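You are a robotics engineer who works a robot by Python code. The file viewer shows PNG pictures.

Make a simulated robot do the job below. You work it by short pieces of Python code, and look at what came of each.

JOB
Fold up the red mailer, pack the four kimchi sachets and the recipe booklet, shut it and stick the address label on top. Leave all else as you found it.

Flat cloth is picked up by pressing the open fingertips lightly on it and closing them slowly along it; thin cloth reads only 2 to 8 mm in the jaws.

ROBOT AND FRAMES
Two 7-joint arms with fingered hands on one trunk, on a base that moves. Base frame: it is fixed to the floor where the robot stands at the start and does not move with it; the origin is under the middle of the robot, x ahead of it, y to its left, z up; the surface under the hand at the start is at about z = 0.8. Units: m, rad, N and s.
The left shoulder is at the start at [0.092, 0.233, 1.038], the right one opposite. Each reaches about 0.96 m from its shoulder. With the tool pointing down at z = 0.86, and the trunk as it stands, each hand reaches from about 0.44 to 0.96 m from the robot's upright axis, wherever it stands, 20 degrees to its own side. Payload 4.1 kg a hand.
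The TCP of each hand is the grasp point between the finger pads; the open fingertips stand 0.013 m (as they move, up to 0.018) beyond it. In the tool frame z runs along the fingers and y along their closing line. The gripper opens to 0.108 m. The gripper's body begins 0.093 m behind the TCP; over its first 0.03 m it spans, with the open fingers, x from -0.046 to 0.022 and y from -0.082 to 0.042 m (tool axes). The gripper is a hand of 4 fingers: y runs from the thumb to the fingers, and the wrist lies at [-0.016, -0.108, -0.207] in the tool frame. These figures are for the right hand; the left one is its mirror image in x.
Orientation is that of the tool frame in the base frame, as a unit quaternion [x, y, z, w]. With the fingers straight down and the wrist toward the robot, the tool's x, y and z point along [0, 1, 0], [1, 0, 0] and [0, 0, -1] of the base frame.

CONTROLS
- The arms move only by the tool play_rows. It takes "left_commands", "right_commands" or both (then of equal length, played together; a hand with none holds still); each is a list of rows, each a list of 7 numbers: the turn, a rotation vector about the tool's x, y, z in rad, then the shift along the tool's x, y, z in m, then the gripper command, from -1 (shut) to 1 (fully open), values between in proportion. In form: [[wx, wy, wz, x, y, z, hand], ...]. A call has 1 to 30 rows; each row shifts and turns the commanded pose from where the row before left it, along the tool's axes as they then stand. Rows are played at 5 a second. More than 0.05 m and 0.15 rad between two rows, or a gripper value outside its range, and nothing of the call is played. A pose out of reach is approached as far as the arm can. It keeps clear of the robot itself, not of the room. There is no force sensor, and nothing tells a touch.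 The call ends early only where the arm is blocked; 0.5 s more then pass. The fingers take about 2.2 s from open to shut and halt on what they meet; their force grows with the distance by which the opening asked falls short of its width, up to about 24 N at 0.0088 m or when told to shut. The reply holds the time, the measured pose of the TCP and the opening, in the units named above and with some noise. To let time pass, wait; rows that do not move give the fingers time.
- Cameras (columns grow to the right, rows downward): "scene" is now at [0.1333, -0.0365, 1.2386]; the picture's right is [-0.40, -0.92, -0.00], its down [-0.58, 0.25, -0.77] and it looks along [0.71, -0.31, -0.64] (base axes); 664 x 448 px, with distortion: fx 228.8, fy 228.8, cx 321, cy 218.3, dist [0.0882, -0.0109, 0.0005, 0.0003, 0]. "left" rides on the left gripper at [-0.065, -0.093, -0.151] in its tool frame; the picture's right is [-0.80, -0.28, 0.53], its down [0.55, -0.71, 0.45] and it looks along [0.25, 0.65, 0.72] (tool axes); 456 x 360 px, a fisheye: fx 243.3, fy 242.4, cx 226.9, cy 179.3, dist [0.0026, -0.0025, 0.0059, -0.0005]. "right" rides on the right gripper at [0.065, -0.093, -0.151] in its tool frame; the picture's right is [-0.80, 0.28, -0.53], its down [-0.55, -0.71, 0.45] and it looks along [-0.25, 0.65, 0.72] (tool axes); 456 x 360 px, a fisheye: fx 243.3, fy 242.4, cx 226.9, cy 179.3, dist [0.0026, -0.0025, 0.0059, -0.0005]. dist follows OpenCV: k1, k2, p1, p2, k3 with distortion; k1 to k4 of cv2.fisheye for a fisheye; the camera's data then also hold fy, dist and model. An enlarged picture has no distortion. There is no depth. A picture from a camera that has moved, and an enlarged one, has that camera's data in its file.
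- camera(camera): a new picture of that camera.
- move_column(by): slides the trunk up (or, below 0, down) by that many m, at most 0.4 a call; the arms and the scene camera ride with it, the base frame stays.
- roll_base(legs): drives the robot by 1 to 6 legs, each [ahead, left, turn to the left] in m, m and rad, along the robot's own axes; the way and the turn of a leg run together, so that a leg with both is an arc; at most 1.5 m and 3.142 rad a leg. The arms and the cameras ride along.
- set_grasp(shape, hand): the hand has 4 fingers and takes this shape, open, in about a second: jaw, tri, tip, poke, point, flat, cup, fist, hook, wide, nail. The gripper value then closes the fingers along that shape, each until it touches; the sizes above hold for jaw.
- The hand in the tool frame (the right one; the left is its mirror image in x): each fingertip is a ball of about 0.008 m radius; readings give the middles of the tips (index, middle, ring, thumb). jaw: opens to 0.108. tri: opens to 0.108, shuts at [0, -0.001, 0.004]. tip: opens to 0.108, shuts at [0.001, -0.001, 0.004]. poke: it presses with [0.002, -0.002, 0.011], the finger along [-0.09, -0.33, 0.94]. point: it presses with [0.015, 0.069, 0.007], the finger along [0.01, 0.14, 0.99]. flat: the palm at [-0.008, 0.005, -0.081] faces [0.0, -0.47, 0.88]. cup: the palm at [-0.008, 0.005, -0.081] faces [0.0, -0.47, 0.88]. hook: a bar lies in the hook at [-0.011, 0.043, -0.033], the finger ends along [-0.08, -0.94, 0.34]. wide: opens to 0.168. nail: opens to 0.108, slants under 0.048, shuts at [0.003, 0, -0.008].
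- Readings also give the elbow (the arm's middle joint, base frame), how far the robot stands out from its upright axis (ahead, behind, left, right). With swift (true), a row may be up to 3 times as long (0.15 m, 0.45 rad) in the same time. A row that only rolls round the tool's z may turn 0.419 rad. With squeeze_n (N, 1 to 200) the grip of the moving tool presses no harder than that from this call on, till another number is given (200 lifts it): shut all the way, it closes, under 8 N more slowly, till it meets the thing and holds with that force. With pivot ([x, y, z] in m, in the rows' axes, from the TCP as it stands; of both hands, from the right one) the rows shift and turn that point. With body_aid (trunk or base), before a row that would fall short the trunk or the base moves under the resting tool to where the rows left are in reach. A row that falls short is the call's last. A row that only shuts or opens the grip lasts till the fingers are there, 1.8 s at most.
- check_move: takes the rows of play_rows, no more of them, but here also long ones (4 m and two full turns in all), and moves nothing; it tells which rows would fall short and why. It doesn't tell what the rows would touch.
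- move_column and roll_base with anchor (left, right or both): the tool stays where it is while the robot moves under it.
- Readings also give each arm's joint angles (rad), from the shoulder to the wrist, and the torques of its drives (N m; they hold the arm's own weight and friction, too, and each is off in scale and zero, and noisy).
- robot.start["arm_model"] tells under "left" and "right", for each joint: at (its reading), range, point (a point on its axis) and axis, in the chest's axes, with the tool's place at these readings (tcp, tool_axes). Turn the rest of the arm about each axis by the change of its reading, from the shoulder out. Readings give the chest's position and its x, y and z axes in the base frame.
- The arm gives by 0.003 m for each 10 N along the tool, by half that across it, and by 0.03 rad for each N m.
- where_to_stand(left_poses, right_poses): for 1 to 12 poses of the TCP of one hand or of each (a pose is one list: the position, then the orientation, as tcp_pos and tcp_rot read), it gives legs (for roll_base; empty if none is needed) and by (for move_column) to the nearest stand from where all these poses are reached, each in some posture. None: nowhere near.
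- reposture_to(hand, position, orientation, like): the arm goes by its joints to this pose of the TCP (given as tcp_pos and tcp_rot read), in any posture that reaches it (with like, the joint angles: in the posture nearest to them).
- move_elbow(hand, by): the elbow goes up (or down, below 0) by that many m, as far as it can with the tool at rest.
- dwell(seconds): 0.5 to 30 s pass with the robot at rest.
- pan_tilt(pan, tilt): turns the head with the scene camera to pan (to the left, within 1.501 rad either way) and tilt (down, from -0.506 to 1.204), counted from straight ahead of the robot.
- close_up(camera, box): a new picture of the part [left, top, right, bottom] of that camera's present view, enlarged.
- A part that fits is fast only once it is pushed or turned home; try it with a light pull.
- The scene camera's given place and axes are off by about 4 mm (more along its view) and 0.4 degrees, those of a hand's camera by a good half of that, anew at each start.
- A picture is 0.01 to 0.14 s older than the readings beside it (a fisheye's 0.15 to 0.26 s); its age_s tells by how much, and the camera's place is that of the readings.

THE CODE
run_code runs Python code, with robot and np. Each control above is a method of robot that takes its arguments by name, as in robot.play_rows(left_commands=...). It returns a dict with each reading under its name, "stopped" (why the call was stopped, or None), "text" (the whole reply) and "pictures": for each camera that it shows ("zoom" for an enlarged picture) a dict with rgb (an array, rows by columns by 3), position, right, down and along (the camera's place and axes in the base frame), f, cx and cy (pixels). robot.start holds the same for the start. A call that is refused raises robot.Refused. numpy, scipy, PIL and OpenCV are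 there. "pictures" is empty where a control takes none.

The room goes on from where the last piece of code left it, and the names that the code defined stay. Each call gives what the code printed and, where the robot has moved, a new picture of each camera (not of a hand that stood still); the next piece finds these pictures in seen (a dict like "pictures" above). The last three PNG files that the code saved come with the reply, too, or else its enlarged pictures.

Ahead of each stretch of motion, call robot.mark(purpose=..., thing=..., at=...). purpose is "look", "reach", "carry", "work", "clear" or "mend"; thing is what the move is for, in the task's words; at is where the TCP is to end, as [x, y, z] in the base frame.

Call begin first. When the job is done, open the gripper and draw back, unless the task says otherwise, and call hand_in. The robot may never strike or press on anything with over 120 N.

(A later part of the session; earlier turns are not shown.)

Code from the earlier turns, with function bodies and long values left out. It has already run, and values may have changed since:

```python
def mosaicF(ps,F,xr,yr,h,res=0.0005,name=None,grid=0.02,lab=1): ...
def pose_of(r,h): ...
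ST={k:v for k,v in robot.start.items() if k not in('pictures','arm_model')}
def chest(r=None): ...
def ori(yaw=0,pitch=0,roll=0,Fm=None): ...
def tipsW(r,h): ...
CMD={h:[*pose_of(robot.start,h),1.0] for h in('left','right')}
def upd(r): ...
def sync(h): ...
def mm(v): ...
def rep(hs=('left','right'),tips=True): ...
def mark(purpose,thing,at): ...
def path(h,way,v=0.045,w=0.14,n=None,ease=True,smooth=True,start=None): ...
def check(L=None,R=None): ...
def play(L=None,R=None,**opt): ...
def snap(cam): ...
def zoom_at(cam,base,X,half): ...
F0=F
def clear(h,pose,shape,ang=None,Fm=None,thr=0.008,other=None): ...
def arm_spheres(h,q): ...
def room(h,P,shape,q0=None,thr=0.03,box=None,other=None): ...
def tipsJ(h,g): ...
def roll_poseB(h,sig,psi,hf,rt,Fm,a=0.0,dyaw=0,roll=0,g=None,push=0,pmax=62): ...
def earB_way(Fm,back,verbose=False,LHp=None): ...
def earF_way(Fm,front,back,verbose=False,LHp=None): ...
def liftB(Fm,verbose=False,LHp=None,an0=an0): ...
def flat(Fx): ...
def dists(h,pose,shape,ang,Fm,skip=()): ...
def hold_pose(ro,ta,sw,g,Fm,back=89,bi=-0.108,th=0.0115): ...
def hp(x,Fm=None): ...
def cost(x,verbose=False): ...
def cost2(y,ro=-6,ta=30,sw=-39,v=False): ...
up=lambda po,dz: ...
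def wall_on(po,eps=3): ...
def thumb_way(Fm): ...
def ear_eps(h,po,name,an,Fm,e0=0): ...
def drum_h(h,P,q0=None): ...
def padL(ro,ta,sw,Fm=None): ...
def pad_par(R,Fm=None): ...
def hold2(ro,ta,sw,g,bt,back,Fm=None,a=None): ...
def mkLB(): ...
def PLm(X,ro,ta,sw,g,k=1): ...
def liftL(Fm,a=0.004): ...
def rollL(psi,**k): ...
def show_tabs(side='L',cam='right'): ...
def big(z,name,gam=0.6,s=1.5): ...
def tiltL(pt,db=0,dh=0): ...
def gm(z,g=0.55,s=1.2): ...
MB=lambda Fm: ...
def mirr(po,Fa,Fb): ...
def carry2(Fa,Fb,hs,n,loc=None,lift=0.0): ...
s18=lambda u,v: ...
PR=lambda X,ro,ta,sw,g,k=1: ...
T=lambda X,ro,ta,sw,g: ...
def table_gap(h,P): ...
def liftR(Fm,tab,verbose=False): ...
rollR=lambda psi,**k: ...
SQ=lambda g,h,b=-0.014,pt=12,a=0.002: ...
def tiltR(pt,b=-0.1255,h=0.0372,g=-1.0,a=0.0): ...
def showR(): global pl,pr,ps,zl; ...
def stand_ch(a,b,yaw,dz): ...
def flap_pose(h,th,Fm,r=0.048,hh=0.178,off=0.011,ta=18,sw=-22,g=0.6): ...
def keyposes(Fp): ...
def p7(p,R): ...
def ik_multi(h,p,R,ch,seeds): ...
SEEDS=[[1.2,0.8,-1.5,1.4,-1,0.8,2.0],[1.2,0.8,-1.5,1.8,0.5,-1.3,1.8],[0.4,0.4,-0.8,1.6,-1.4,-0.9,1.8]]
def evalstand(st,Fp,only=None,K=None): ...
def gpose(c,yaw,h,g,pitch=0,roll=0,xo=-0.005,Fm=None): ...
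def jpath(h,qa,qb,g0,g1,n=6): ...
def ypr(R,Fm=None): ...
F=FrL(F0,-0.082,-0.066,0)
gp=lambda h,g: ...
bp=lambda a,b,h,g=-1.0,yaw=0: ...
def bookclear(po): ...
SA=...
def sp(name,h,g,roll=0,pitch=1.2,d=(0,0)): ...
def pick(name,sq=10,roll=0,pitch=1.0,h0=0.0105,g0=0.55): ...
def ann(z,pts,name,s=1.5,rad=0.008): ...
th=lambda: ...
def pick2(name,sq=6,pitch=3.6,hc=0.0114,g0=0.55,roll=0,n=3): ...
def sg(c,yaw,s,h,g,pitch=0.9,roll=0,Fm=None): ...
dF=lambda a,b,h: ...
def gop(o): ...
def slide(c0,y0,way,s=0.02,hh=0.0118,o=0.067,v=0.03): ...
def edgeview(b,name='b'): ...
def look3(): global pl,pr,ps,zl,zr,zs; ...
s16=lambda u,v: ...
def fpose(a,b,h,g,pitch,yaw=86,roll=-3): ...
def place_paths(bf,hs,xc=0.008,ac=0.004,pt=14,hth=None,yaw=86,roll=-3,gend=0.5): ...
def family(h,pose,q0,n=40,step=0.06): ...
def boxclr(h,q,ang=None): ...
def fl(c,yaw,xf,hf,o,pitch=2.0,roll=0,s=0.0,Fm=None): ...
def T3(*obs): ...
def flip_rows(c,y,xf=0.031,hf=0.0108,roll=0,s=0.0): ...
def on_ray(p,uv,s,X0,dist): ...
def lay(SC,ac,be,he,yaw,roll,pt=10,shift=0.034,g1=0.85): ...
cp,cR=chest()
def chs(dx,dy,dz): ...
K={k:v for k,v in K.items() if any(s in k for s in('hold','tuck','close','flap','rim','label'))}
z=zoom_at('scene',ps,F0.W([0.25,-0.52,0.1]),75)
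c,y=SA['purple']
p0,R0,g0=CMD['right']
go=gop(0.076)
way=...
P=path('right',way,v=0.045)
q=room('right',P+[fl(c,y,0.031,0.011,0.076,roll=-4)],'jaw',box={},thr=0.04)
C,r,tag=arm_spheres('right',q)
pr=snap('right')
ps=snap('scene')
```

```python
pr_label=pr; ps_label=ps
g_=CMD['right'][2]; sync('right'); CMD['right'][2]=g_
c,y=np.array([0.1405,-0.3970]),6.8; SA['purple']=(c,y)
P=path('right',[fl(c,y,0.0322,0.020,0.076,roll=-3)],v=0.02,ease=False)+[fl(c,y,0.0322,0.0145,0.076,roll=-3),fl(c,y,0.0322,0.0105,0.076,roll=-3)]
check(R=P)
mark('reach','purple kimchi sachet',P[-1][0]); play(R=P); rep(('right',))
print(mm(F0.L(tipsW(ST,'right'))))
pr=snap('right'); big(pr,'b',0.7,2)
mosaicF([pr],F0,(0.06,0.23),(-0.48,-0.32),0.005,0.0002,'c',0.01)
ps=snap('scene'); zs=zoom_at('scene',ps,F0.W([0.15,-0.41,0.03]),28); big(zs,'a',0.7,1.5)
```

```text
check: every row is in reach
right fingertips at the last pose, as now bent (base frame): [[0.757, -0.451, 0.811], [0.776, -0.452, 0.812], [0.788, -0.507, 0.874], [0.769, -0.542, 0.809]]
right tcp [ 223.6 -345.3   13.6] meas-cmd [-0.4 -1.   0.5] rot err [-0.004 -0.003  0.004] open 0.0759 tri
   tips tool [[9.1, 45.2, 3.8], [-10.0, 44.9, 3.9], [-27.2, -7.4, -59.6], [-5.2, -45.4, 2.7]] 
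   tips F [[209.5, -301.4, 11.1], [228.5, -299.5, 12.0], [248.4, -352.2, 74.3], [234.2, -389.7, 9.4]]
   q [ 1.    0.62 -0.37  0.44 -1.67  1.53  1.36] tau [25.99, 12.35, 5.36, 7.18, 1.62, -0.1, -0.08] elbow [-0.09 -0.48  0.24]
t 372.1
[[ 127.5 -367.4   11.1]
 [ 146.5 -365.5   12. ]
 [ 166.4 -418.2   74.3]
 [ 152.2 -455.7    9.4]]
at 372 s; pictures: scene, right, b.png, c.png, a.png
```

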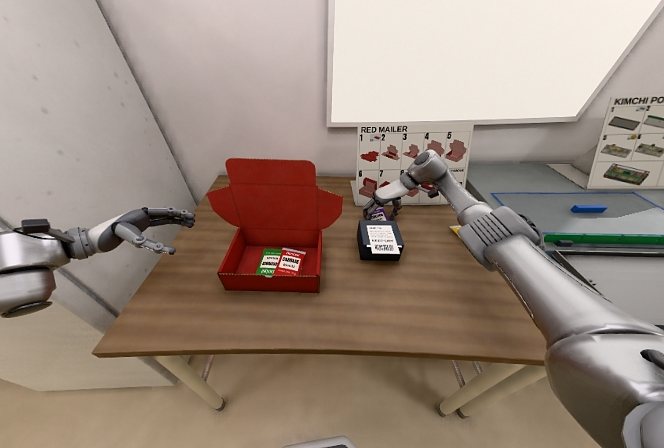

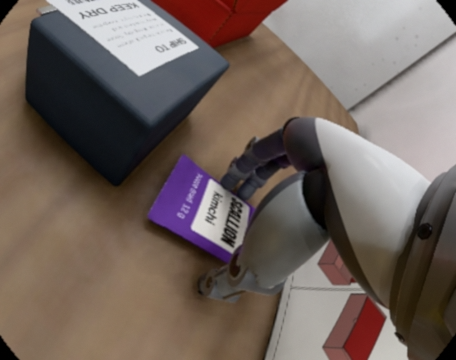

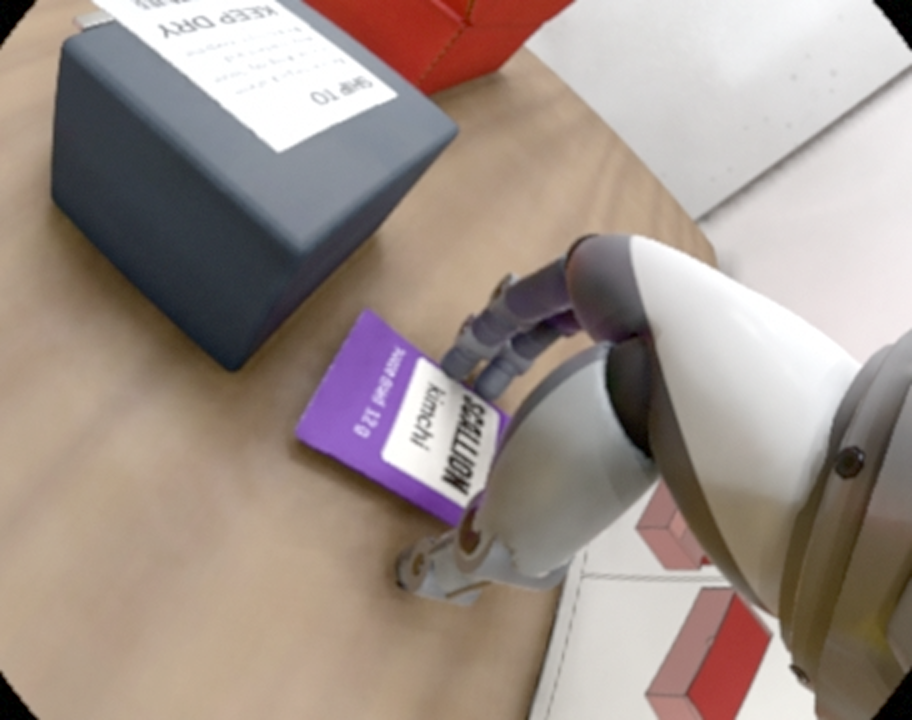

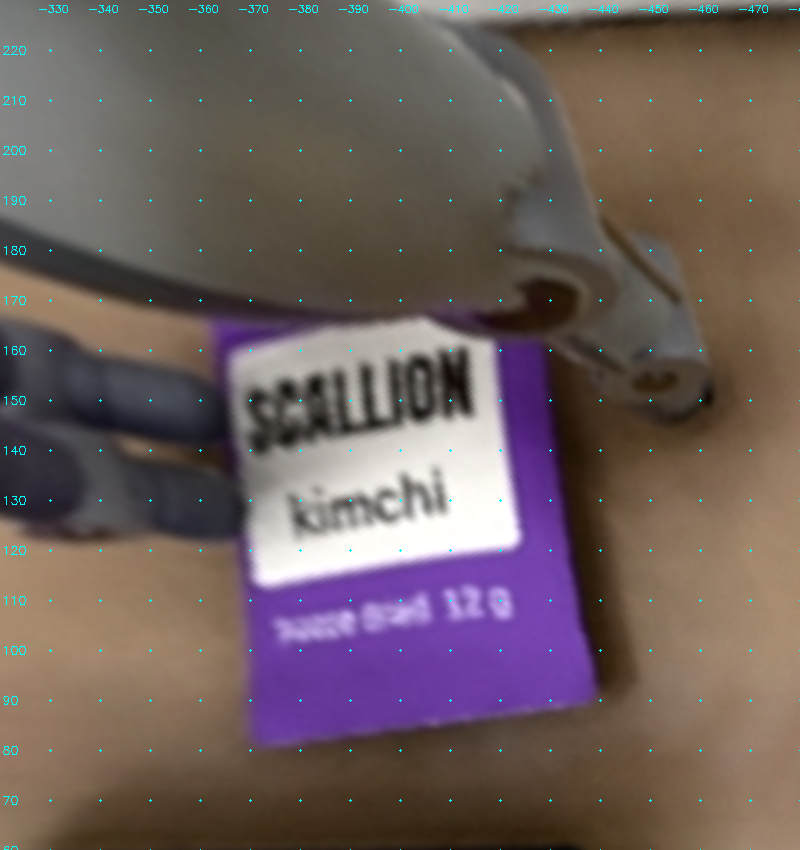

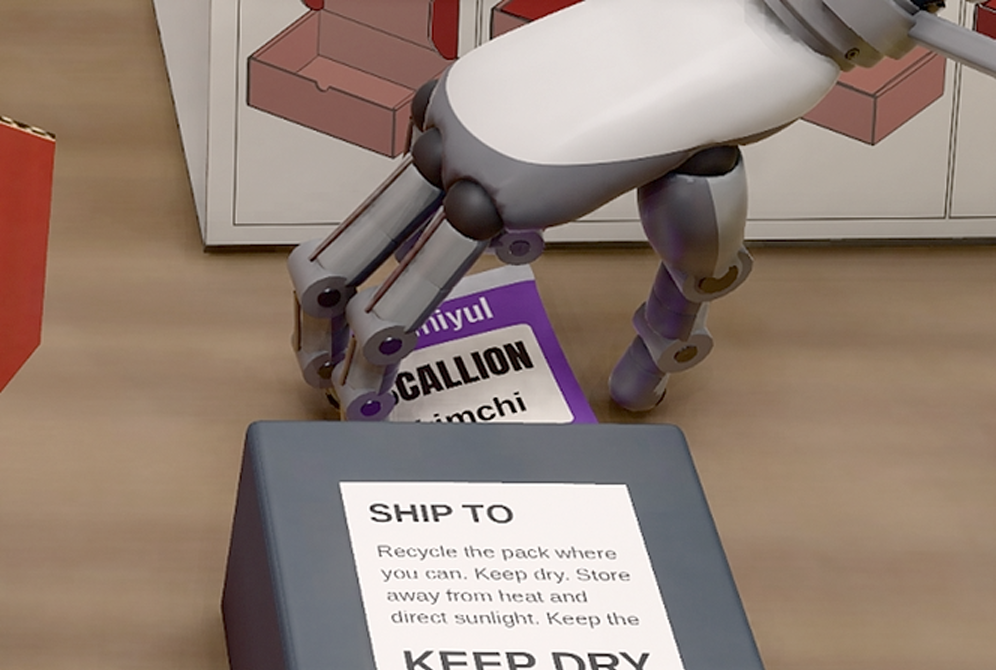

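```python
def flip(c,y,xf,hf,roll):
    A=flip_rows(c,y,xf,hf,roll)[:6]
    play(R=A,squeeze_n=10); print(ST['right_opening'],ST['t'],mm(ST['right_fingertips']).tolist())
    p0,R0,_=CMD['right']
    B=[(p0+dF(0,-0.0002*i,0.0011*i),R0,-1.0) for i in range(1,12)]
    play(R=B+[B[-1]],squeeze_n=8); print(ST['right_opening'],ST['t'],mm(ST['right_fingertips']).tolist())
flip(c,y,0.0322,0.0105,-3)
pr=snap('right'); big(pr,'b',0.7,2)
ps=snap('scene'); zs=zoom_at('scene',ps,F0.W([0.15,-0.40,0.04]),28); big(zs,'a',0.7,1.5)
```

```text
0.0443 373.8 [[9.8, 29.9, 3.6], [-9.9, 30.8, 3.6], [-27.3, -6.5, -66.7], [-2.0, -26.8, 2.2]]
0.0135 376.7 [[8.7, 12.8, 3.5], [-8.7, 13.1, 4.8], [-27.8, -3.2, -70.8], [1.4, -10.4, 1.7]]
at 377 s; pictures: scene, right, b.png, a.png
```

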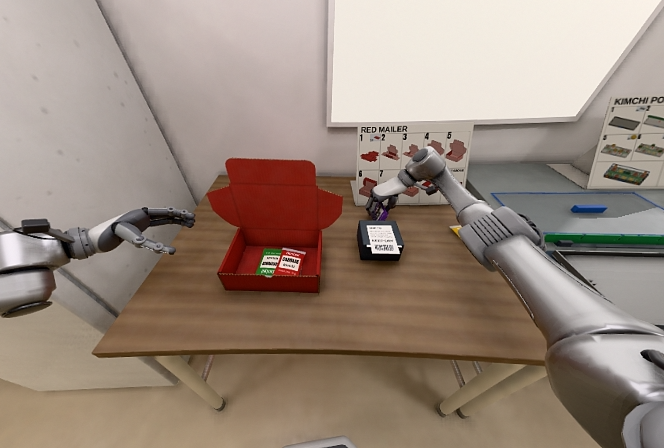

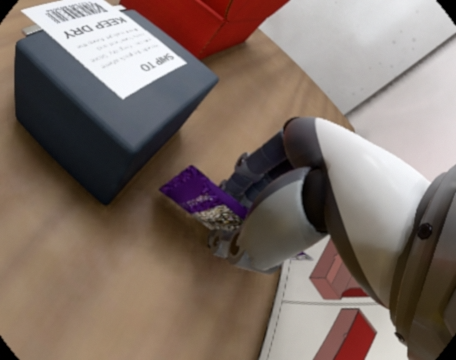

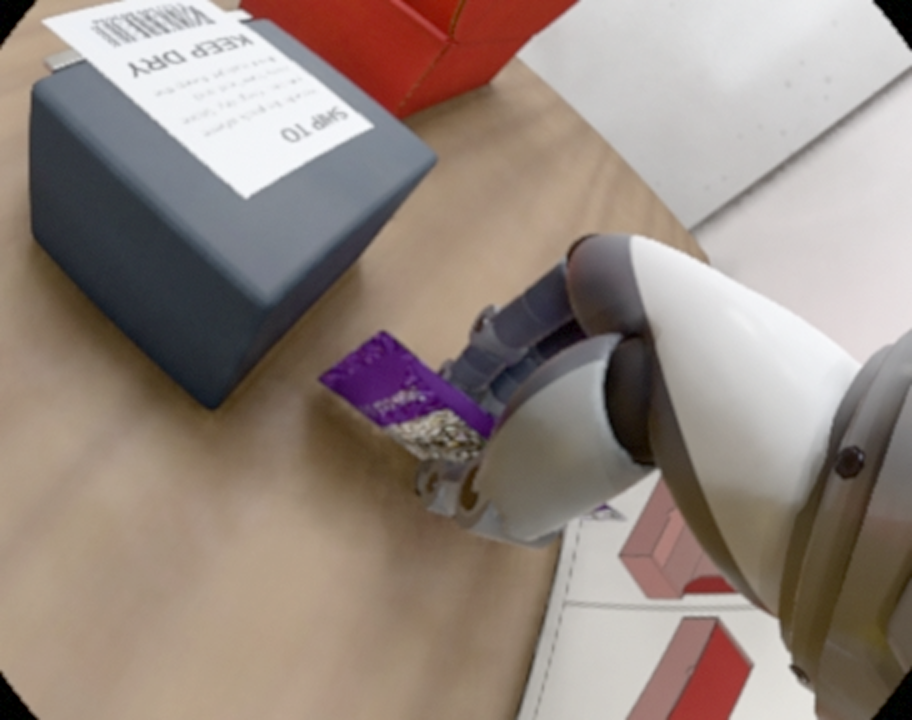

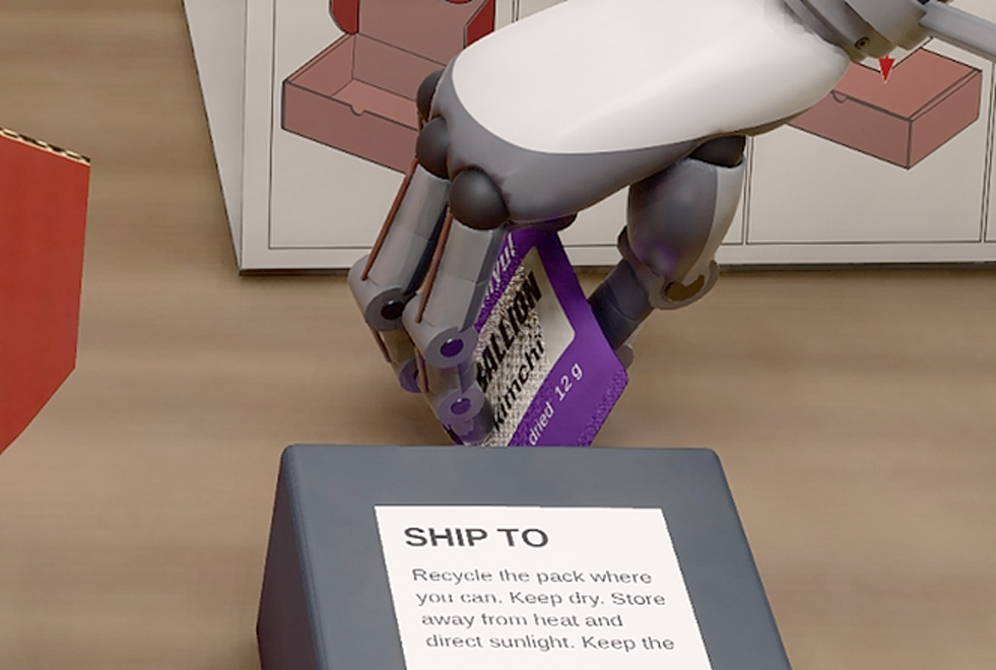

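```python
p_,R_=pose_of(ST,'right')
B=T3((zs,(628,375),1.5),(pr,(384,330),2)); print(B[1],mm(F0.L(B[0])))
Al=on_ray(pr,(318,378),2,B[0],0.075); print([mm(F0.L(x)) for x in Al])
Fu=on_ray(pr,(626,519),2,B[0],0.110); print([mm(F0.L(x)) for x in Fu])
A_=Al[1]; fu=min(Fu,key=lambda x:abs(x[2]-B[0][2]))
SC=(np.array([A_,A_+fu-B[0],B[0],fu])-p_)@R_; print(mm(SC))
def carry_in(SC,ac,be,he,yaw,roll,lead,shift=0.027):
    pre,rel=lay(SC,ac,be,he,yaw,roll,shift=shift)
    P=path('right',lead+pre,v=0.04)
    q=room('right',P+rel,'jaw',box={},thr=0.04); print(boxclr('right',q),clear('right',rel[-1],'jaw',thr=0.012))
    return P,pre,rel
p0,R0,_=CMD['right']
lead=[(p0+dF(0.002,0,0.04),R0,-1.0),(p0+dF(-0.02,0,0.095),R0,-1.0),(F.W([0.07,-0.315,0.13]),ori(92,4,-4),-1.0),(F.W([-0.015,-0.22,0.135]),ori(85,7,-6),-1.0)]
P,pre,rel=carry_in(SC,0.005,0.048,0.016,79,-11,lead)
for x in P: print(mm(F.L(x[0])),mm(F.L(x[0]+SC@x[1].T)).round().tolist(),clear('right',x,'jaw',thr=0.015))
```

```text
[0.0011, 0.0011] [  85.7 -416.3   78.5]
[array([  78.9, -474.6,  125.1]), array([  81. , -393.4,    7.2])]
[array([  93.1, -492.5,  157.4]), array([ 194.6, -403.2,   70.7])]
[[ 58.2  12.2  16.1]
 [-51.   11.7  29.5]
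 [ 52.5  -7.1 -56.1]
 [-56.7  -7.6 -42.7]]
right rows 26 ik err 0.0001 q [ 0.81  0.34 -0.65  1.65 -2.3   1.28  2.82] {'card': (0.007, 'wrist', 0)}
(0.021, 'drum', 'dustR') []
[ 224.  -331.7   48.2] [[166.0, -326.0, 30.0], [274.0, -312.0, 22.0], [170.0, -348.0, 101.0], [279.0, -335.0, 93.0]] []
[ 220.2 -331.7   90.1] [[162.0, -326.0, 72.0], [271.0, -312.0, 64.0], [166.0, -348.0, 143.0], [275.0, -335.0, 135.0]] []
[ 201.4 -331.7  121.4] [[143.0, -326.0, 103.0], [252.0, -312.0, 95.0], [148.0, -348.0, 174.0], [256.0, -335.0, 166.0]] []
[ 169.2 -329.8  125.5] [[111.0, -322.0, 107.0], [220.0, -312.0, 100.0], [115.0, -345.0, 178.0], [224.0, -335.0, 171.0]] []
[ 124.6 -324.9  127.7] [[67.0, -316.0, 109.0], [176.0, -308.0, 102.0], [70.0, -339.0, 180.0], [179.0, -332.0, 173.0]] []
[  81.6 -317.8  129.4] [[24.0, -307.0, 110.0], [134.0, -302.0, 104.0], [26.0, -331.0, 181.0], [136.0, -326.0, 175.0]] []
[  47.7 -304.7  131.4] [[-9.0, -292.0, 112.0], [101.0, -290.0, 107.0], [-9.0, -317.0, 182.0], [101.0, -315.0, 178.0]] []
[  14.  -275.9  133.4] [[-42.0, -261.0, 113.0], [68.0, -263.0, 110.0], [-44.0, -287.0, 184.0], [66.0, -289.0, 180.0]] []
[  -9.9 -239.9  134.8] [[-65.0, -222.0, 114.0], [44.0, -228.0, 112.0], [-68.0, -249.0, 184.0], [41.0, -256.0, 182.0]] []
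[ -15.8 -204.5  135. ] [[-70.0, -185.0, 114.0], [39.0, -194.0, 113.0], [-75.0, -213.0, 184.0], [34.0, -222.0, 182.0]] []
[ -17.3 -165.4  135. ] [[-71.0, -145.0, 113.0], [38.0, -156.0, 114.0], [-78.0, -173.0, 183.0], [32.0, -184.0, 183.0]] []
[ -18.1 -124.1  135. ] [[-71.0, -103.0, 112.0], [38.0, -116.0, 115.0], [-79.0, -131.0, 182.0], [30.0, -144.0, 184.0]] []
[-18.3 -84.  134.9] [[-71.0, -62.0, 112.0], [38.0, -76.0, 116.0], [-80.0, -90.0, 180.0], [29.0, -104.0, 185.0]] []
[-13.5 -39.9 129.6] [[-65.0, -17.0, 106.0], [43.0, -33.0, 111.0], [-76.0, -46.0, 174.0], [32.0, -62.0, 180.0]] []
[ -5.8   0.9 117.6] [[-57.0, 25.0, 93.0], [51.0, 7.0, 100.0], [-69.0, -4.0, 161.0], [39.0, -22.0, 168.0]] []
[-0.6 23.9 99.6] [[-51.0, 49.0, 75.0], [57.0, 30.0, 83.0], [-64.0, 19.0, 143.0], [44.0, 0.0, 150.0]] []
[ 1.6 32.6 58.4] [[-49.0, 58.0, 34.0], [59.0, 38.0, 42.0], [-62.0, 28.0, 102.0], [46.0, 9.0, 109.0]] []
[ 1.6 32.6 40.6] [[-49.0, 58.0, 16.0], [59.0, 38.0, 24.0], [-62.0, 28.0, 84.0], [46.0, 9.0, 91.0]] []
at 377 s; pictures: none, as the robot has not moved
```

```python
mark('carry','purple kimchi sachet',pre[-1][0]); play(R=P); rep(('right',))
pl=snap('left'); big(zoom_at('left',pl,F.W([0,0.0,0.03]),60),'b',0.8,1.5)
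ps=snap('scene'); big(zoom_at('scene',ps,F.W([0,0,0.04]),65),'a',0.7,1.5)
```

```text
right tcp [ 0.  30.1 41.4] meas-cmd [-1.6 -2.5  0.8] rot err [-0.    -0.001  0.005] open 0.0091 tri
   tips tool [[9.9, 13.0, 4.0], [-9.0, 11.8, 3.9], [-27.8, -3.2, -70.8], [1.4, -10.4, 1.7]] 
   tips F [[-6.6, 45.1, 37.9], [11.4, 40.3, 41.4], [10.8, 12.1, 114.6], [-2.6, 20.5, 37.7]]
   q [ 0.72  0.27 -0.56  1.66 -2.32  1.2   2.72] tau [20.27, 0.76, 7.72, 7.78, 1.23, -0.94, -0.06] elbow [-0.17 -0.39  0.09]
t 381.5
at 382 s; pictures: scene, right, b.png, a.png
```

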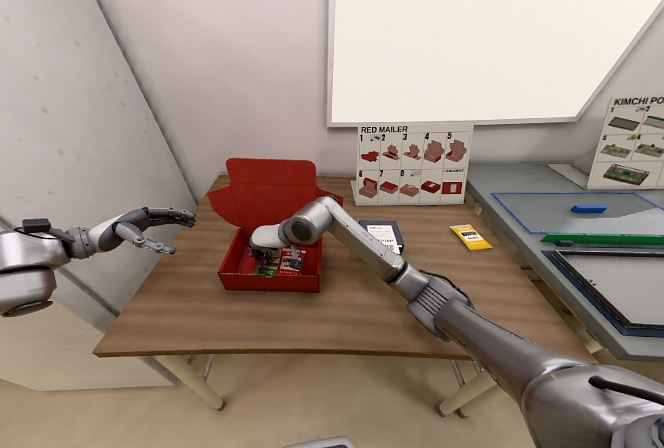

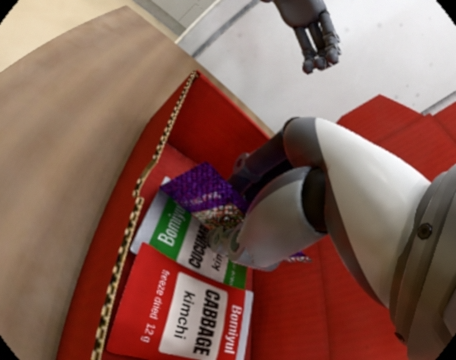

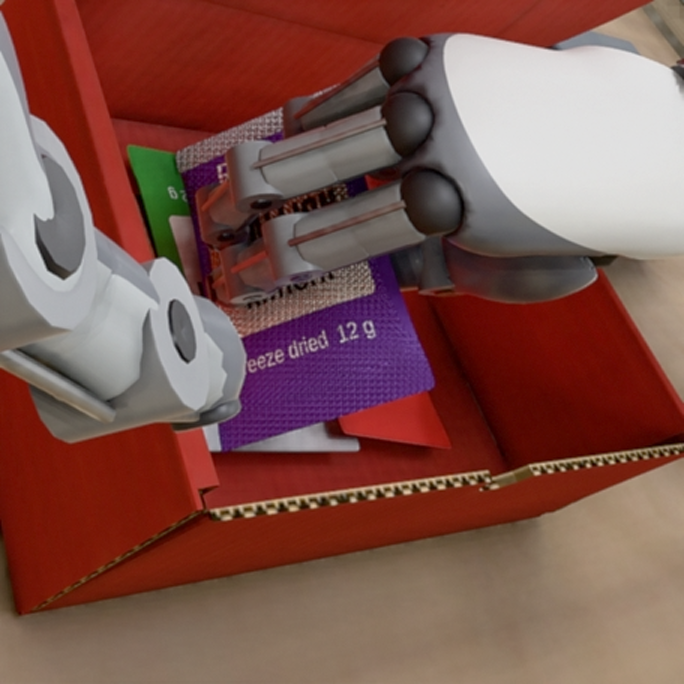

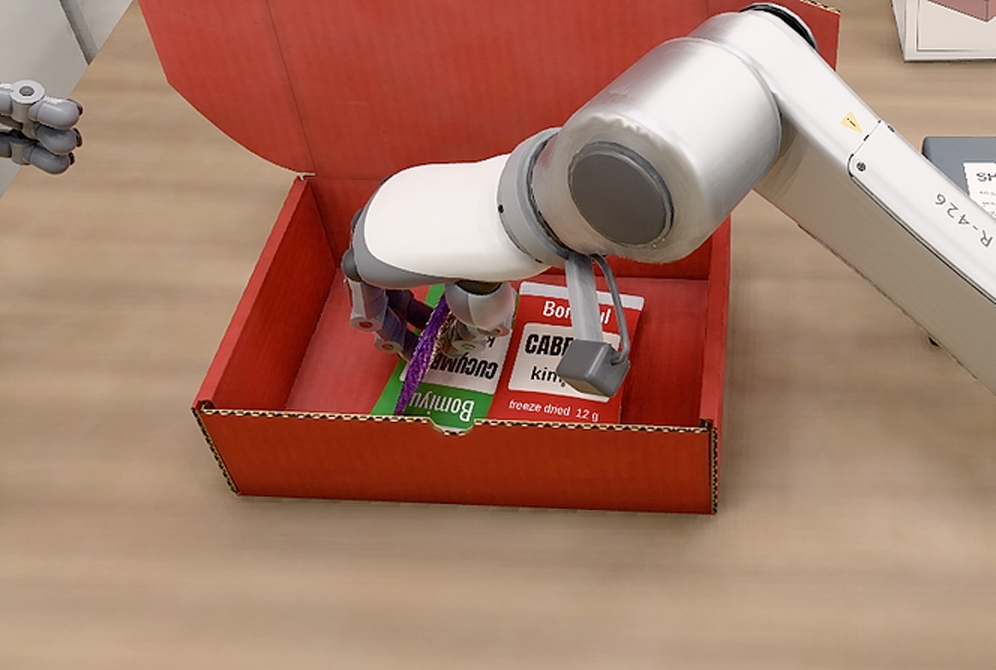

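```python
rel2=[rel[0]]+[(p+dF(0,-0.001*i,0.003*min(1,i/3)),R,g) for i,(p,R,g) in enumerate(rel[1:],1)]
mark('clear','purple kimchi sachet',rel2[-1][0]); play(R=rel2,squeeze_n=200); rep(('right',))
pl=snap('left'); big(zoom_at('left',pl,F.W([0,0.0,0.03]),60),'b',0.8,1.5)
ps=snap('scene'); big(zoom_at('scene',ps,F.W([0,0,0.04]),65),'a',0.7,1.5)
import contextlib
@contextlib.contextmanager
def at_stand(d):
    old=ST['chest position']; ST['chest position']=list(np.array(old)+d)
    try: yield
    finally: ST['chest position']=old
c,y=SA['yellow']; p0,R0,g0=CMD['right']; go=gop(0.076)
for d in (np.array([0.06,-0.06,0]),np.array([0.09,-0.03,0]),np.array([0.03,-0.12,0])):
    hi=fl(c,y,0.032,0.115,0.076,roll=-3)
    way=[(p0+dF(-0.002,0.002,0.04),R0,go),(p0+dF(-0.015,-0.02,0.092),R0,go),(F.W([-0.02,-0.22,0.135]),ori(86,3,-7),go),(hi[0]-d,hi[1],go)]
    P=path('right',way,v=0.045); print(d); q=room('right',P,'jaw',box={},thr=0.04)
    with at_stand(d):
        q=room('right',[hi,fl(c,y,0.032,0.06,0.076,roll=-3),fl(c,y,0.032,0.011,0.076,roll=-3)],'jaw',q0=q,thr=0.05)
        C,r,tag=arm_spheres('right',q); print([(t,mm(F0.L(cc)).round().tolist()) for cc,t in zip(C,tag)][-4:])
```

```text
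right tcp [ 1.2 -4.6 41.5] meas-cmd [-0.4 -3.2 -0.1] rot err [-0.002 -0.001  0.005] open 0.0722 tri
   tips tool [[10.0, 47.9, 4.2], [-9.3, 45.2, 4.3], [-26.8, -8.3, -60.4], [-4.5, -43.8, 2.7]] 
   tips F [[1.4, 44.3, 37.2], [19.5, 37.9, 40.7], [13.6, -17.9, 105.6], [-2.2, -48.5, 38.1]]
   q [ 0.76  0.32 -0.57  1.69 -2.33  1.35  2.78] tau [21.42, 1.23, 7.68, 7.27, 1.07, -0.9, -0.03] elbow [-0.15 -0.4   0.11]
t 385.4
[ 0.06 -0.06  0.  ]
right rows 17 ik err 0.0001 q [ 0.63  1.07 -0.09  0.89 -1.52  1.92  1.33] {}
right rows 3 ik err 0.0000 q [ 0.56  0.98 -0.12  0.79 -1.58  1.79  1.17] {'bench': (0.024, 'thumb', 2), 'tray': (0.001, 'drum', 2), 'table': (0.017, 'index', 2)}
[('elbow', [-136.0, -810.0, 183.0]), ('elbow', [-231.0, -758.0, 204.0]), ('drum', [81.0, -868.0, 178.0]), ('wrist', [95.0, -818.0, 217.0])]
[ 0.09 -0.03  0.  ]
right rows 18 ik err 0.0001 q [ 0.55  1.12 -0.04  0.91 -1.49  1.94  1.28] {}
right rows 3 ik err 0.0000 q [ 0.49  1.02 -0.08  0.8  -1.56  1.82  1.13] {'bench': (0.024, 'thumb', 2), 'tray': (0.002, 'drum', 2), 'table': (0.017, 'index', 2)}
[('elbow', [-136.0, -799.0, 184.0]), ('elbow', [-228.0, -742.0, 205.0]), ('drum', [78.0, -868.0, 179.0]), ('wrist', [95.0, -818.0, 217.0])]
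[ 0.03 -0.12  0.  ]
right rows 16 ik err 0.0001 q [ 0.68  0.99 -0.13  0.96 -1.54  1.86  1.45] {}
right rows 3 ik err 0.0000 q [ 0.6   0.91 -0.16  0.86 -1.59  1.74  1.29] {'bench': (0.024, 'thumb', 2), 'tray': (-0.006, 'elbow', 2), 'table': (0.017, 'index', 2)}
[('elbow', [-134.0, -838.0, 174.0]), ('elbow', [-235.0, -799.0, 193.0]), ('drum', [88.0, -869.0, 177.0]), ('wrist', [95.0, -818.0, 217.0])]
at 386 s; pictures: scene, right, b.png, a.png
```

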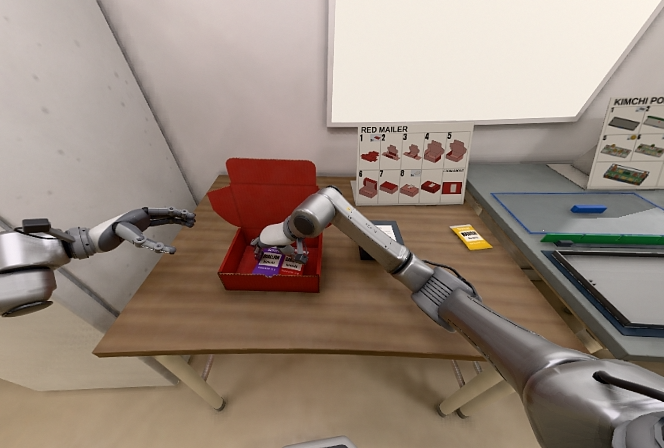

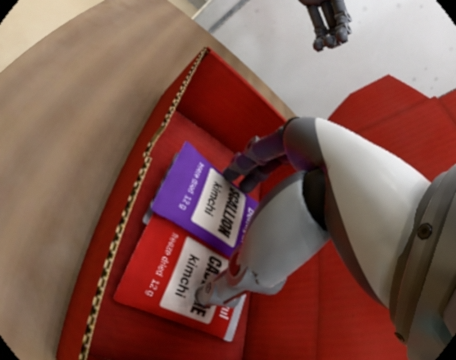

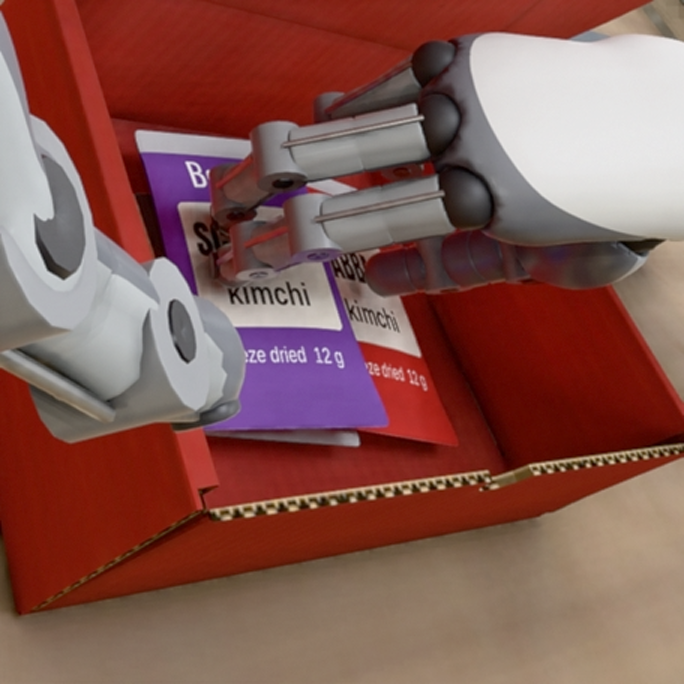

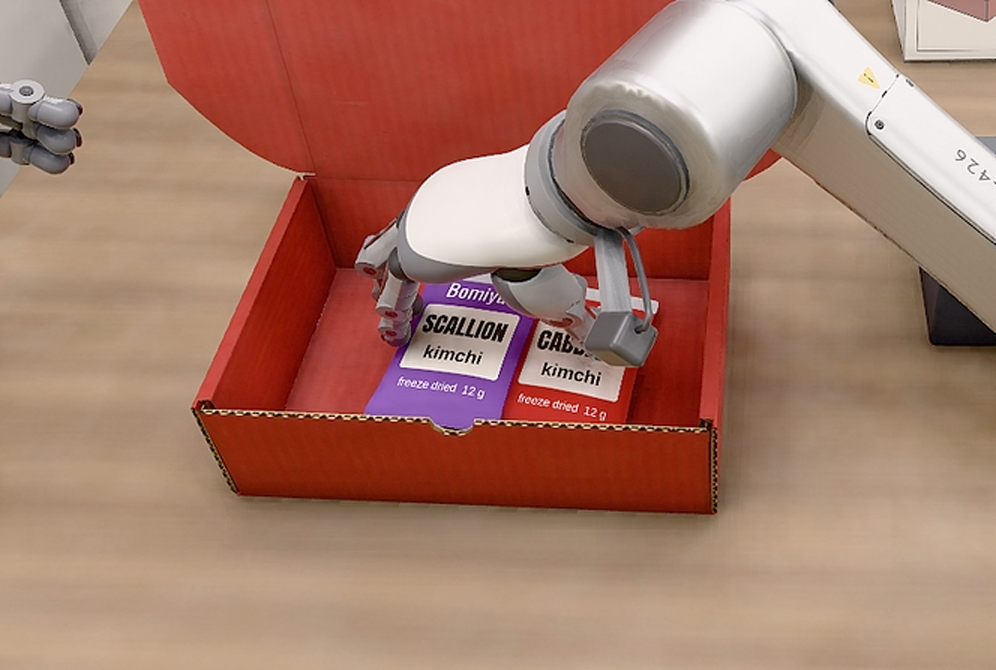

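```python
q0=np.array(ST['right_joint angles']); U=np.array([0,0,0.1])
for dz in np.linspace(0,0.1,5):
    with at_stand(np.array([0,0,dz])): print(boxclr('right',q0),clear('right',(p0+[0,0,dz],R0,g0),'jaw',thr=0.02))
for d in (np.array([0.06,-0.06,0]),np.array([0.08,-0.04,0])):
  for roll in (-3,):
    hi=fl(c,y,0.032,0.115,0.076,roll=roll)
    way=[(F.W([-0.02,-0.22,0.14]),ori(86,3,-7),go),(hi[0]-d,hi[1],go)]
    with at_stand(U):
        P=path('right',way,v=0.045,start=(p0+U,R0,g0)); print(d); q=room('right',P,'jaw',q0=q0,box={},thr=0.04)
    with at_stand(d+U):
        q=room('right',[hi,fl(c,y,0.032,0.06,0.076,roll=roll),fl(c,y,0.032,0.011,0.076,roll=roll)],'jaw',q0=q,thr=0.05)
        C,r,tag=arm_spheres('right',q); print([(t,mm(F0.L(cc)).round().tolist()) for cc,t in zip(C,tag)][-4:])
        q=room('right',[fl(c,y,0.032,0.06,0.076,roll=roll),hi],'jaw',q0=q,thr=0.05)
    with at_stand(U):
        pre,rel=lay(SC,0.005,0.0,0.028,80,-10)
        P=path('right',[(F.W([-0.015,-0.25,0.135]),ori(86,7,-6),-1.0)]+pre,v=0.045,start=(hi[0]-d,hi[1],-1.0)); q=room('right',P+rel,'jaw',q0=q,box={},thr=0.05); print(boxclr('right',q))
z=zoom_at('scene',ps,F0.W([-0.05,-0.92,0.08]),75); big(z,'a',0.9,1.5)
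```

```text
(0.027, 'drum', 'dustR') []
(0.031, 'drum', 'tuck') []
(0.031, 'drum', 'tuck') []
(0.034, 'drum', 'tuck') []
(0.041, 'drum', 'tuck') []
[ 0.06 -0.06  0.  ]
right rows 15 ik err 0.0001 q [ 0.57  1.03 -0.24  0.79 -1.46  1.75  1.17] {}
right rows 3 ik err 0.0001 q [ 0.58  0.9  -0.29  0.55 -1.53  1.64  0.96] {'bench': (0.024, 'thumb', 2), 'table': (0.017, 'index', 2), 'tray': (0.005, 'drum', 2)}
[('elbow', [-136.0, -792.0, 240.0]), ('elbow', [-219.0, -734.0, 284.0]), ('drum', [68.0, -865.0, 182.0]), ('wrist', [95.0, -818.0, 217.0])]
right rows 2 ik err 0.0001 q [ 0.57  1.03 -0.24  0.8  -1.47  1.75  1.17] {'bench': (0.024, 'thumbtip', 0)}
right rows 24 ik err 0.0001 q [ 0.6   0.39 -0.61  1.61 -2.28  1.16  2.6 ] {'disp': (0.047, 'thumbtip', 5)}
(0.027, 'drum', 'dustR')
[ 0.08 -0.04  0.  ]
right rows 15 ik err 0.0001 q [ 0.52  1.06 -0.22  0.81 -1.45  1.76  1.15] {}
right rows 3 ik err 0.0001 q [ 0.54  0.94 -0.27  0.57 -1.51  1.66  0.94] {'bench': (0.024, 'thumb', 2), 'table': (0.017, 'index', 2), 'tray': (0.005, 'drum', 2)}
[('elbow', [-135.0, -786.0, 241.0]), ('elbow', [-216.0, -725.0, 284.0]), ('drum', [66.0, -865.0, 182.0]), ('wrist', [95.0, -818.0, 217.0])]
right rows 2 ik err 0.0001 q [ 0.52  1.06 -0.21  0.81 -1.45  1.76  1.15] {'bench': (0.024, 'thumbtip', 0)}
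right rows 24 ik err 0.0001 q [ 0.6   0.39 -0.61  1.61 -2.28  1.15  2.6 ] {'disp': (0.048, 'thumbtip', 5)}
(0.027, 'drum', 'dustR')
at 386 s; pictures: a.png
```

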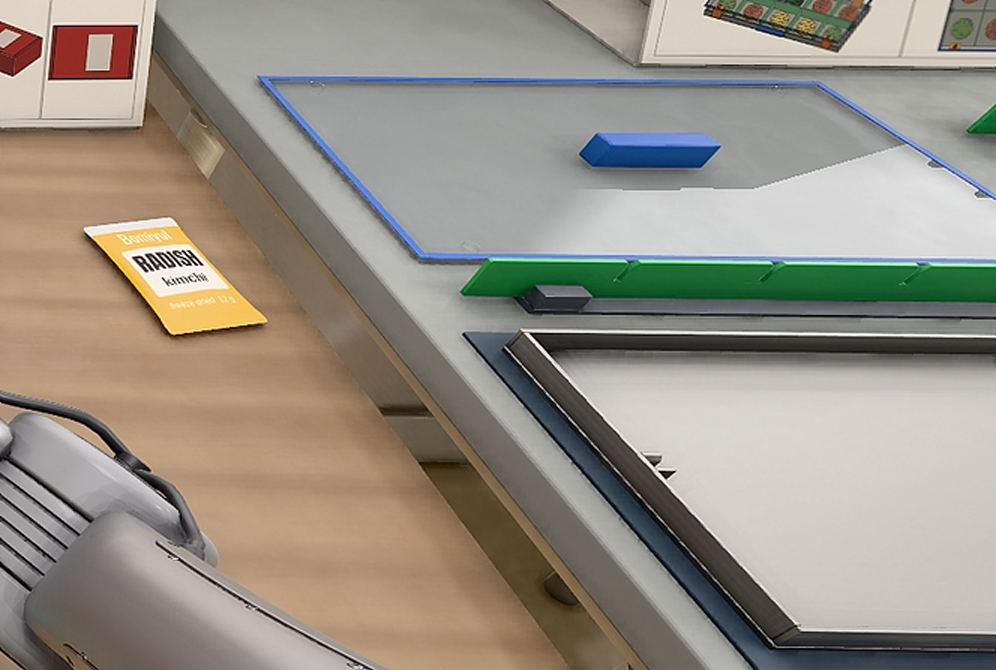

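```python
d=np.array([0.07,-0.05,0]); hi=fl(c,y,0.032,0.115,0.076,roll=-3); tgt=fl(c,y,0.032,0.011,0.076,roll=-3)[0]
mark('clear','purple kimchi sachet',CMD['right'][0]+U)
upd(robot.move_column(by=0.1,anchor='left')); print(ST['stopped'])
g_=CMD['right'][2]; sync('right'); CMD['right'][2]=g_; rep(tips=False)
mark('reach','yellow kimchi sachet',tgt)
P=path('right',[(F.W([-0.02,-0.22,0.14]),ori(86,3,-7),go),(hi[0]-d,hi[1],go)],v=0.045)
room('right',P,'jaw',box={},thr=0.04)
if F.L(CMD['right'][0])[2]>0.125:
    play(R=P)
    upd(robot.roll_base(legs=[[0.07,-0.05,0.0]],anchor='left')); print(ST['stopped'],ST['robot x, y, heading'])
    sync('right'); CMD['right'][2]=go; rep(tips=False)
    P=path('right',[fl(c,y,0.032,0.05,0.076,roll=-3)],v=0.03); room('right',P,'jaw',thr=0.04)
```

```text
None
left tcp [-28.9 207.8 174. ] meas-cmd [-1.2  0.  -0.3] rot err [ 0.    -0.001  0.003] open 0.0890 jaw
   q [ 0.94  1.41 -1.71  1.82  0.79  0.58  1.73] tau [14.54, 11.57, 7.38, 2.19, -0.22, 0.96, 0.05] elbow [-0.4   0.46  0.45]
right tcp [  0.6  -3.6 140.8] meas-cmd [0. 0. 0.] rot err [0. 0. 0.] open 0.1016 tri
   q [ 0.76  0.32 -0.58  1.69 -2.33  1.34  2.78] tau [21.18, 1.18, 8.11, 7.81, 1.18, -0.9, -0.02] elbow [-0.15 -0.4   0.21]
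t 387.9
right rows 15 ik err 0.0001 q [ 0.54  1.05 -0.23  0.81 -1.45  1.75  1.16] {}
None [0.087, -0.2461, 0.004]
left tcp [-27.6 206.  174.5] meas-cmd [ 0.  -1.7  0.2] rot err [-0.001  0.     0.004] open 0.0890 jaw
   q [ 0.85  1.57 -1.74  1.9   0.73  0.7   1.69] tau [11.17, 11.79, 6.25, 1.49, -0.34, 1.13, 0.04] elbow [-0.38  0.43  0.47]
right tcp [ 155.6 -640.5  116.9] meas-cmd [0. 0. 0.] rot err [0. 0. 0.] open 0.0769 tri
   q [ 0.54  1.04 -0.23  0.82 -1.45  1.75  1.17] tau [17.78, 20.04, 7.73, 5.16, 1.7, 0.12, -0.13] elbow [-0.15 -0.7   0.32]
t 394.2
right rows 4 ik err 0.0001 q [ 0.53  0.97 -0.26  0.7  -1.49  1.68  1.05] {'bench': (0.024, 'thumbtip', 3)}
at 394 s; pictures: scene, right
```

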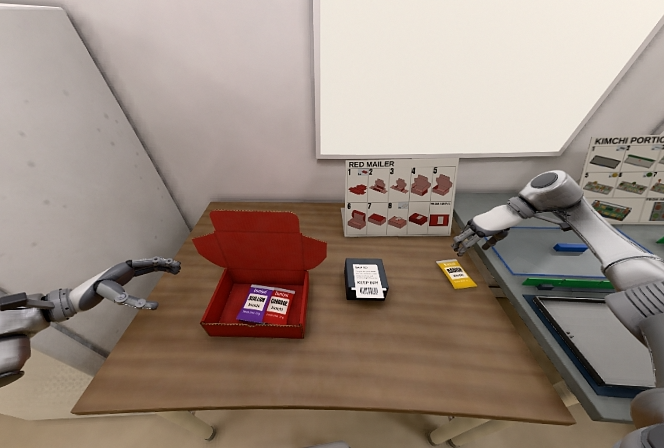

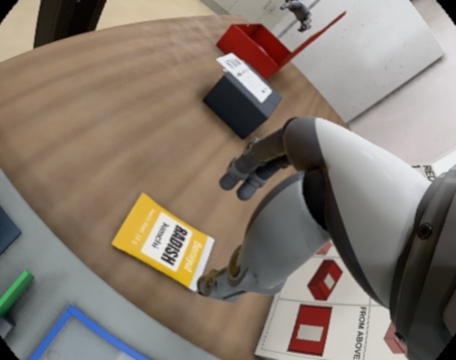

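```python
pr=snap('right'); mosaicF([pr],F0,(-0.02,0.15),(-0.78,-0.61),0.005,0.0002,'b',0.01)
ps=snap('scene'); z=zoom_at('scene',ps,F0.W([0.06,-0.69,0.005]),35); mosaicF([z],F0,(-0.02,0.15),(-0.78,-0.61),0.005,0.0002,'c',0.01)
ps_adv=ps; zlab_adv=zoom_at('scene',ps,F0.W([-0.02,-0.378,0.075]),35); zbox_adv=zoom_at('scene',ps,F.W([0.03,0,0.12]),85); big(zbox_adv,'a',0.8,1.5)
```

```text
at 394 s; pictures: b.png, c.png, a.png
```

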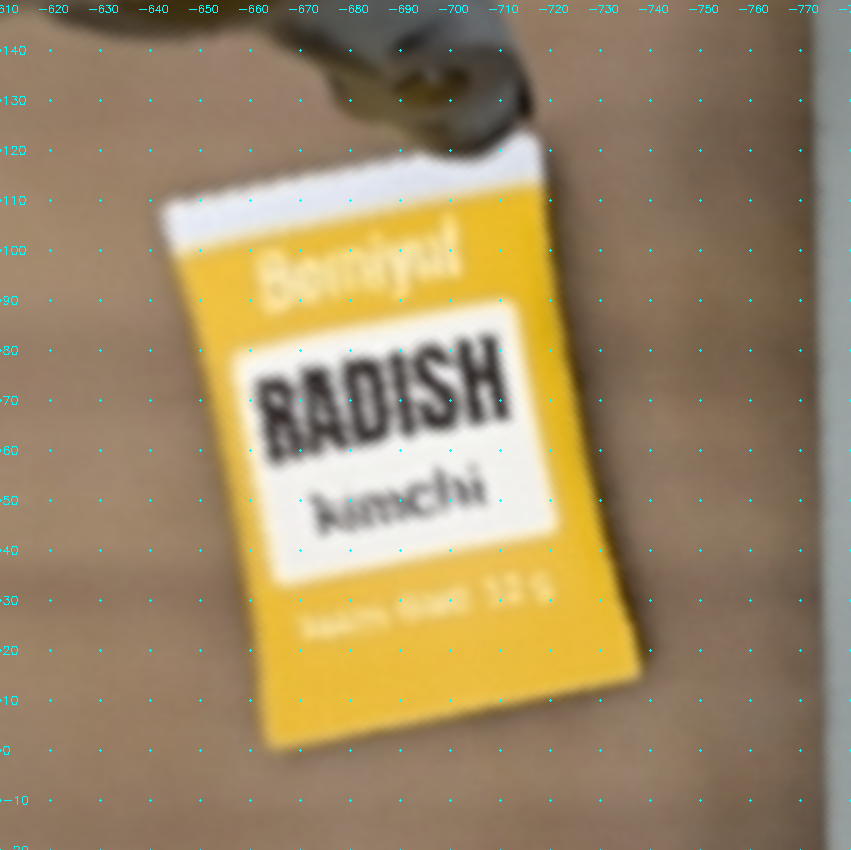

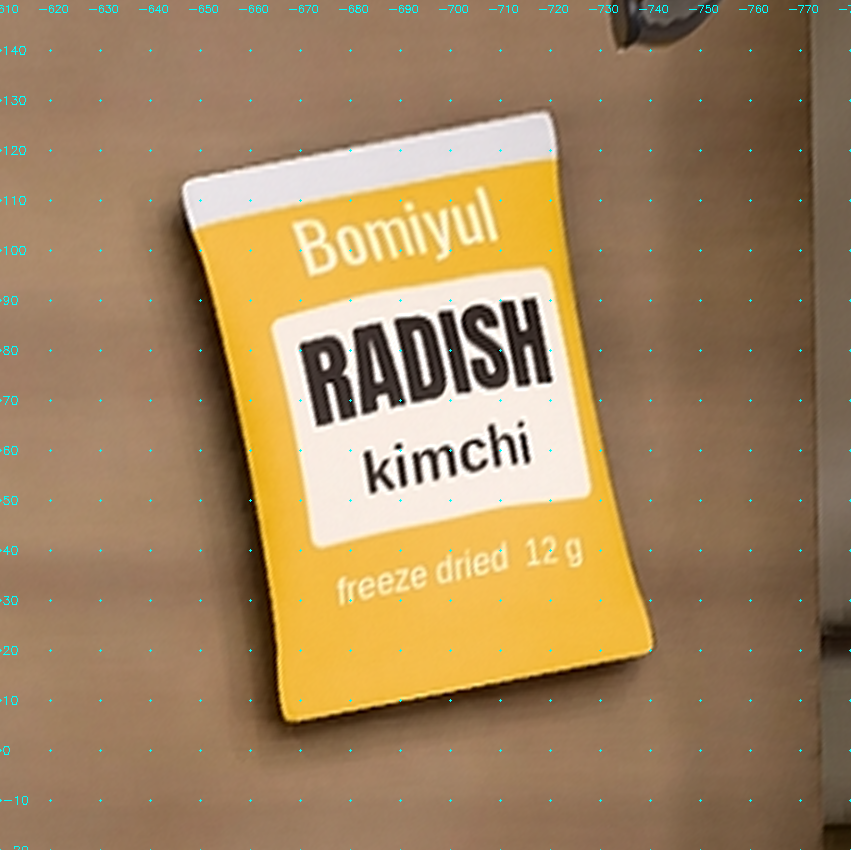

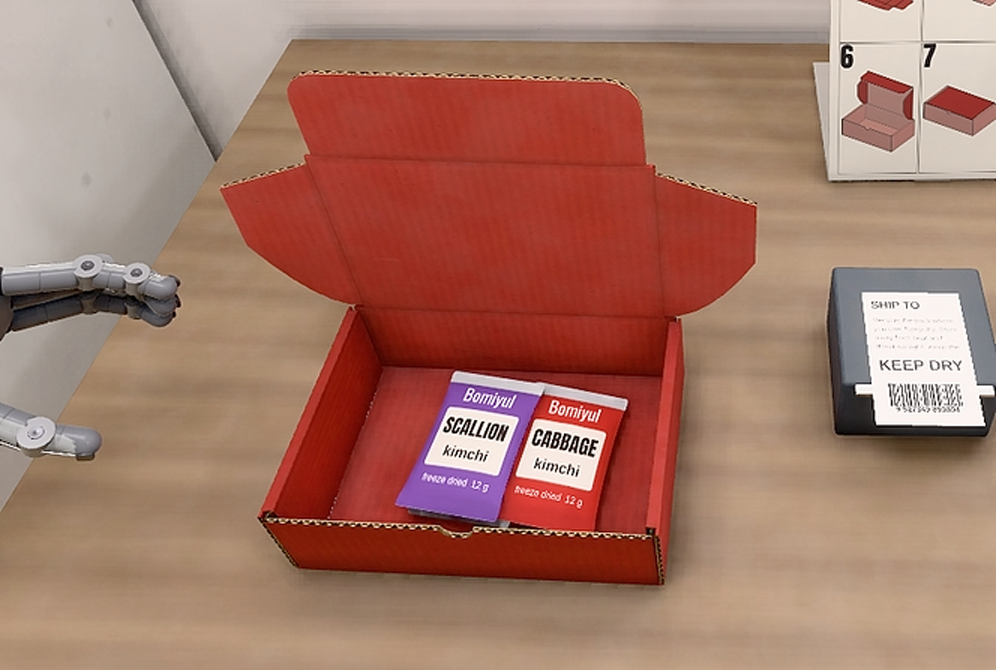

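```python
c,y=np.array([0.064,-0.6913]),11.0; SA['yellow']=(c,y)
P=path('right',[fl(c,y,0.0322,0.06,0.076,roll=-3),fl(c,y,0.0322,0.021,0.076,roll=-3)],v=0.025)+[fl(c,y,0.0322,0.0145,0.076,roll=-3),fl(c,y,0.0322,0.0107,0.076,roll=-3)]
room('right',P,'jaw',thr=0.04)
mark('reach','yellow kimchi sachet',P[-1][0]); play(R=P); rep(('right',))
print(mm(F0.L(tipsW(ST,'right'))))
pr=snap('right'); big(pr,'b',0.7,2)
mosaicF([pr],F0,(-0.02,0.15),(-0.78,-0.61),0.005,0.0002,'c',0.01)
ps=snap('scene'); zs=zoom_at('scene',ps,F0.W([0.06,-0.70,0.03]),28); big(zs,'a',0.7,1.5)
```

```text
right rows 7 ik err 0.0001 q [ 0.54  0.92 -0.28  0.6  -1.51  1.64  0.97] {'bench': (0.025, 'thumbtip', 2), 'table': (0.017, 'index', 6), 'tray': (0.004, 'drum', 6)}
right tcp [ 146.9 -637.3   14. ] meas-cmd [-1.5  1.2  0.7] rot err [-0.002 -0.003  0.003] open 0.0769 tri
   tips tool [[9.2, 45.0, 5.1], [-8.5, 44.9, 3.9], [-26.8, -8.3, -60.4], [-4.7, -46.4, 2.6]] 
   tips F [[129.6, -594.6, 10.1], [146.9, -591.4, 12.2], [171.9, -643.2, 75.4], [160.4, -681.8, 10.0]]
   q [ 0.52  0.94 -0.29  0.65 -1.48  1.64  0.99] tau [17.66, 19.52, 6.99, 5.66, 1.53, 0.11, -0.06] elbow [-0.15 -0.68  0.28]
t 396.0
[[  47.6 -660.6   10.1]
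 [  64.9 -657.4   12.2]
 [  89.9 -709.2   75.4]
 [  78.4 -747.8   10. ]]
at 396 s; pictures: scene, right, b.png, c.png, a.png
```

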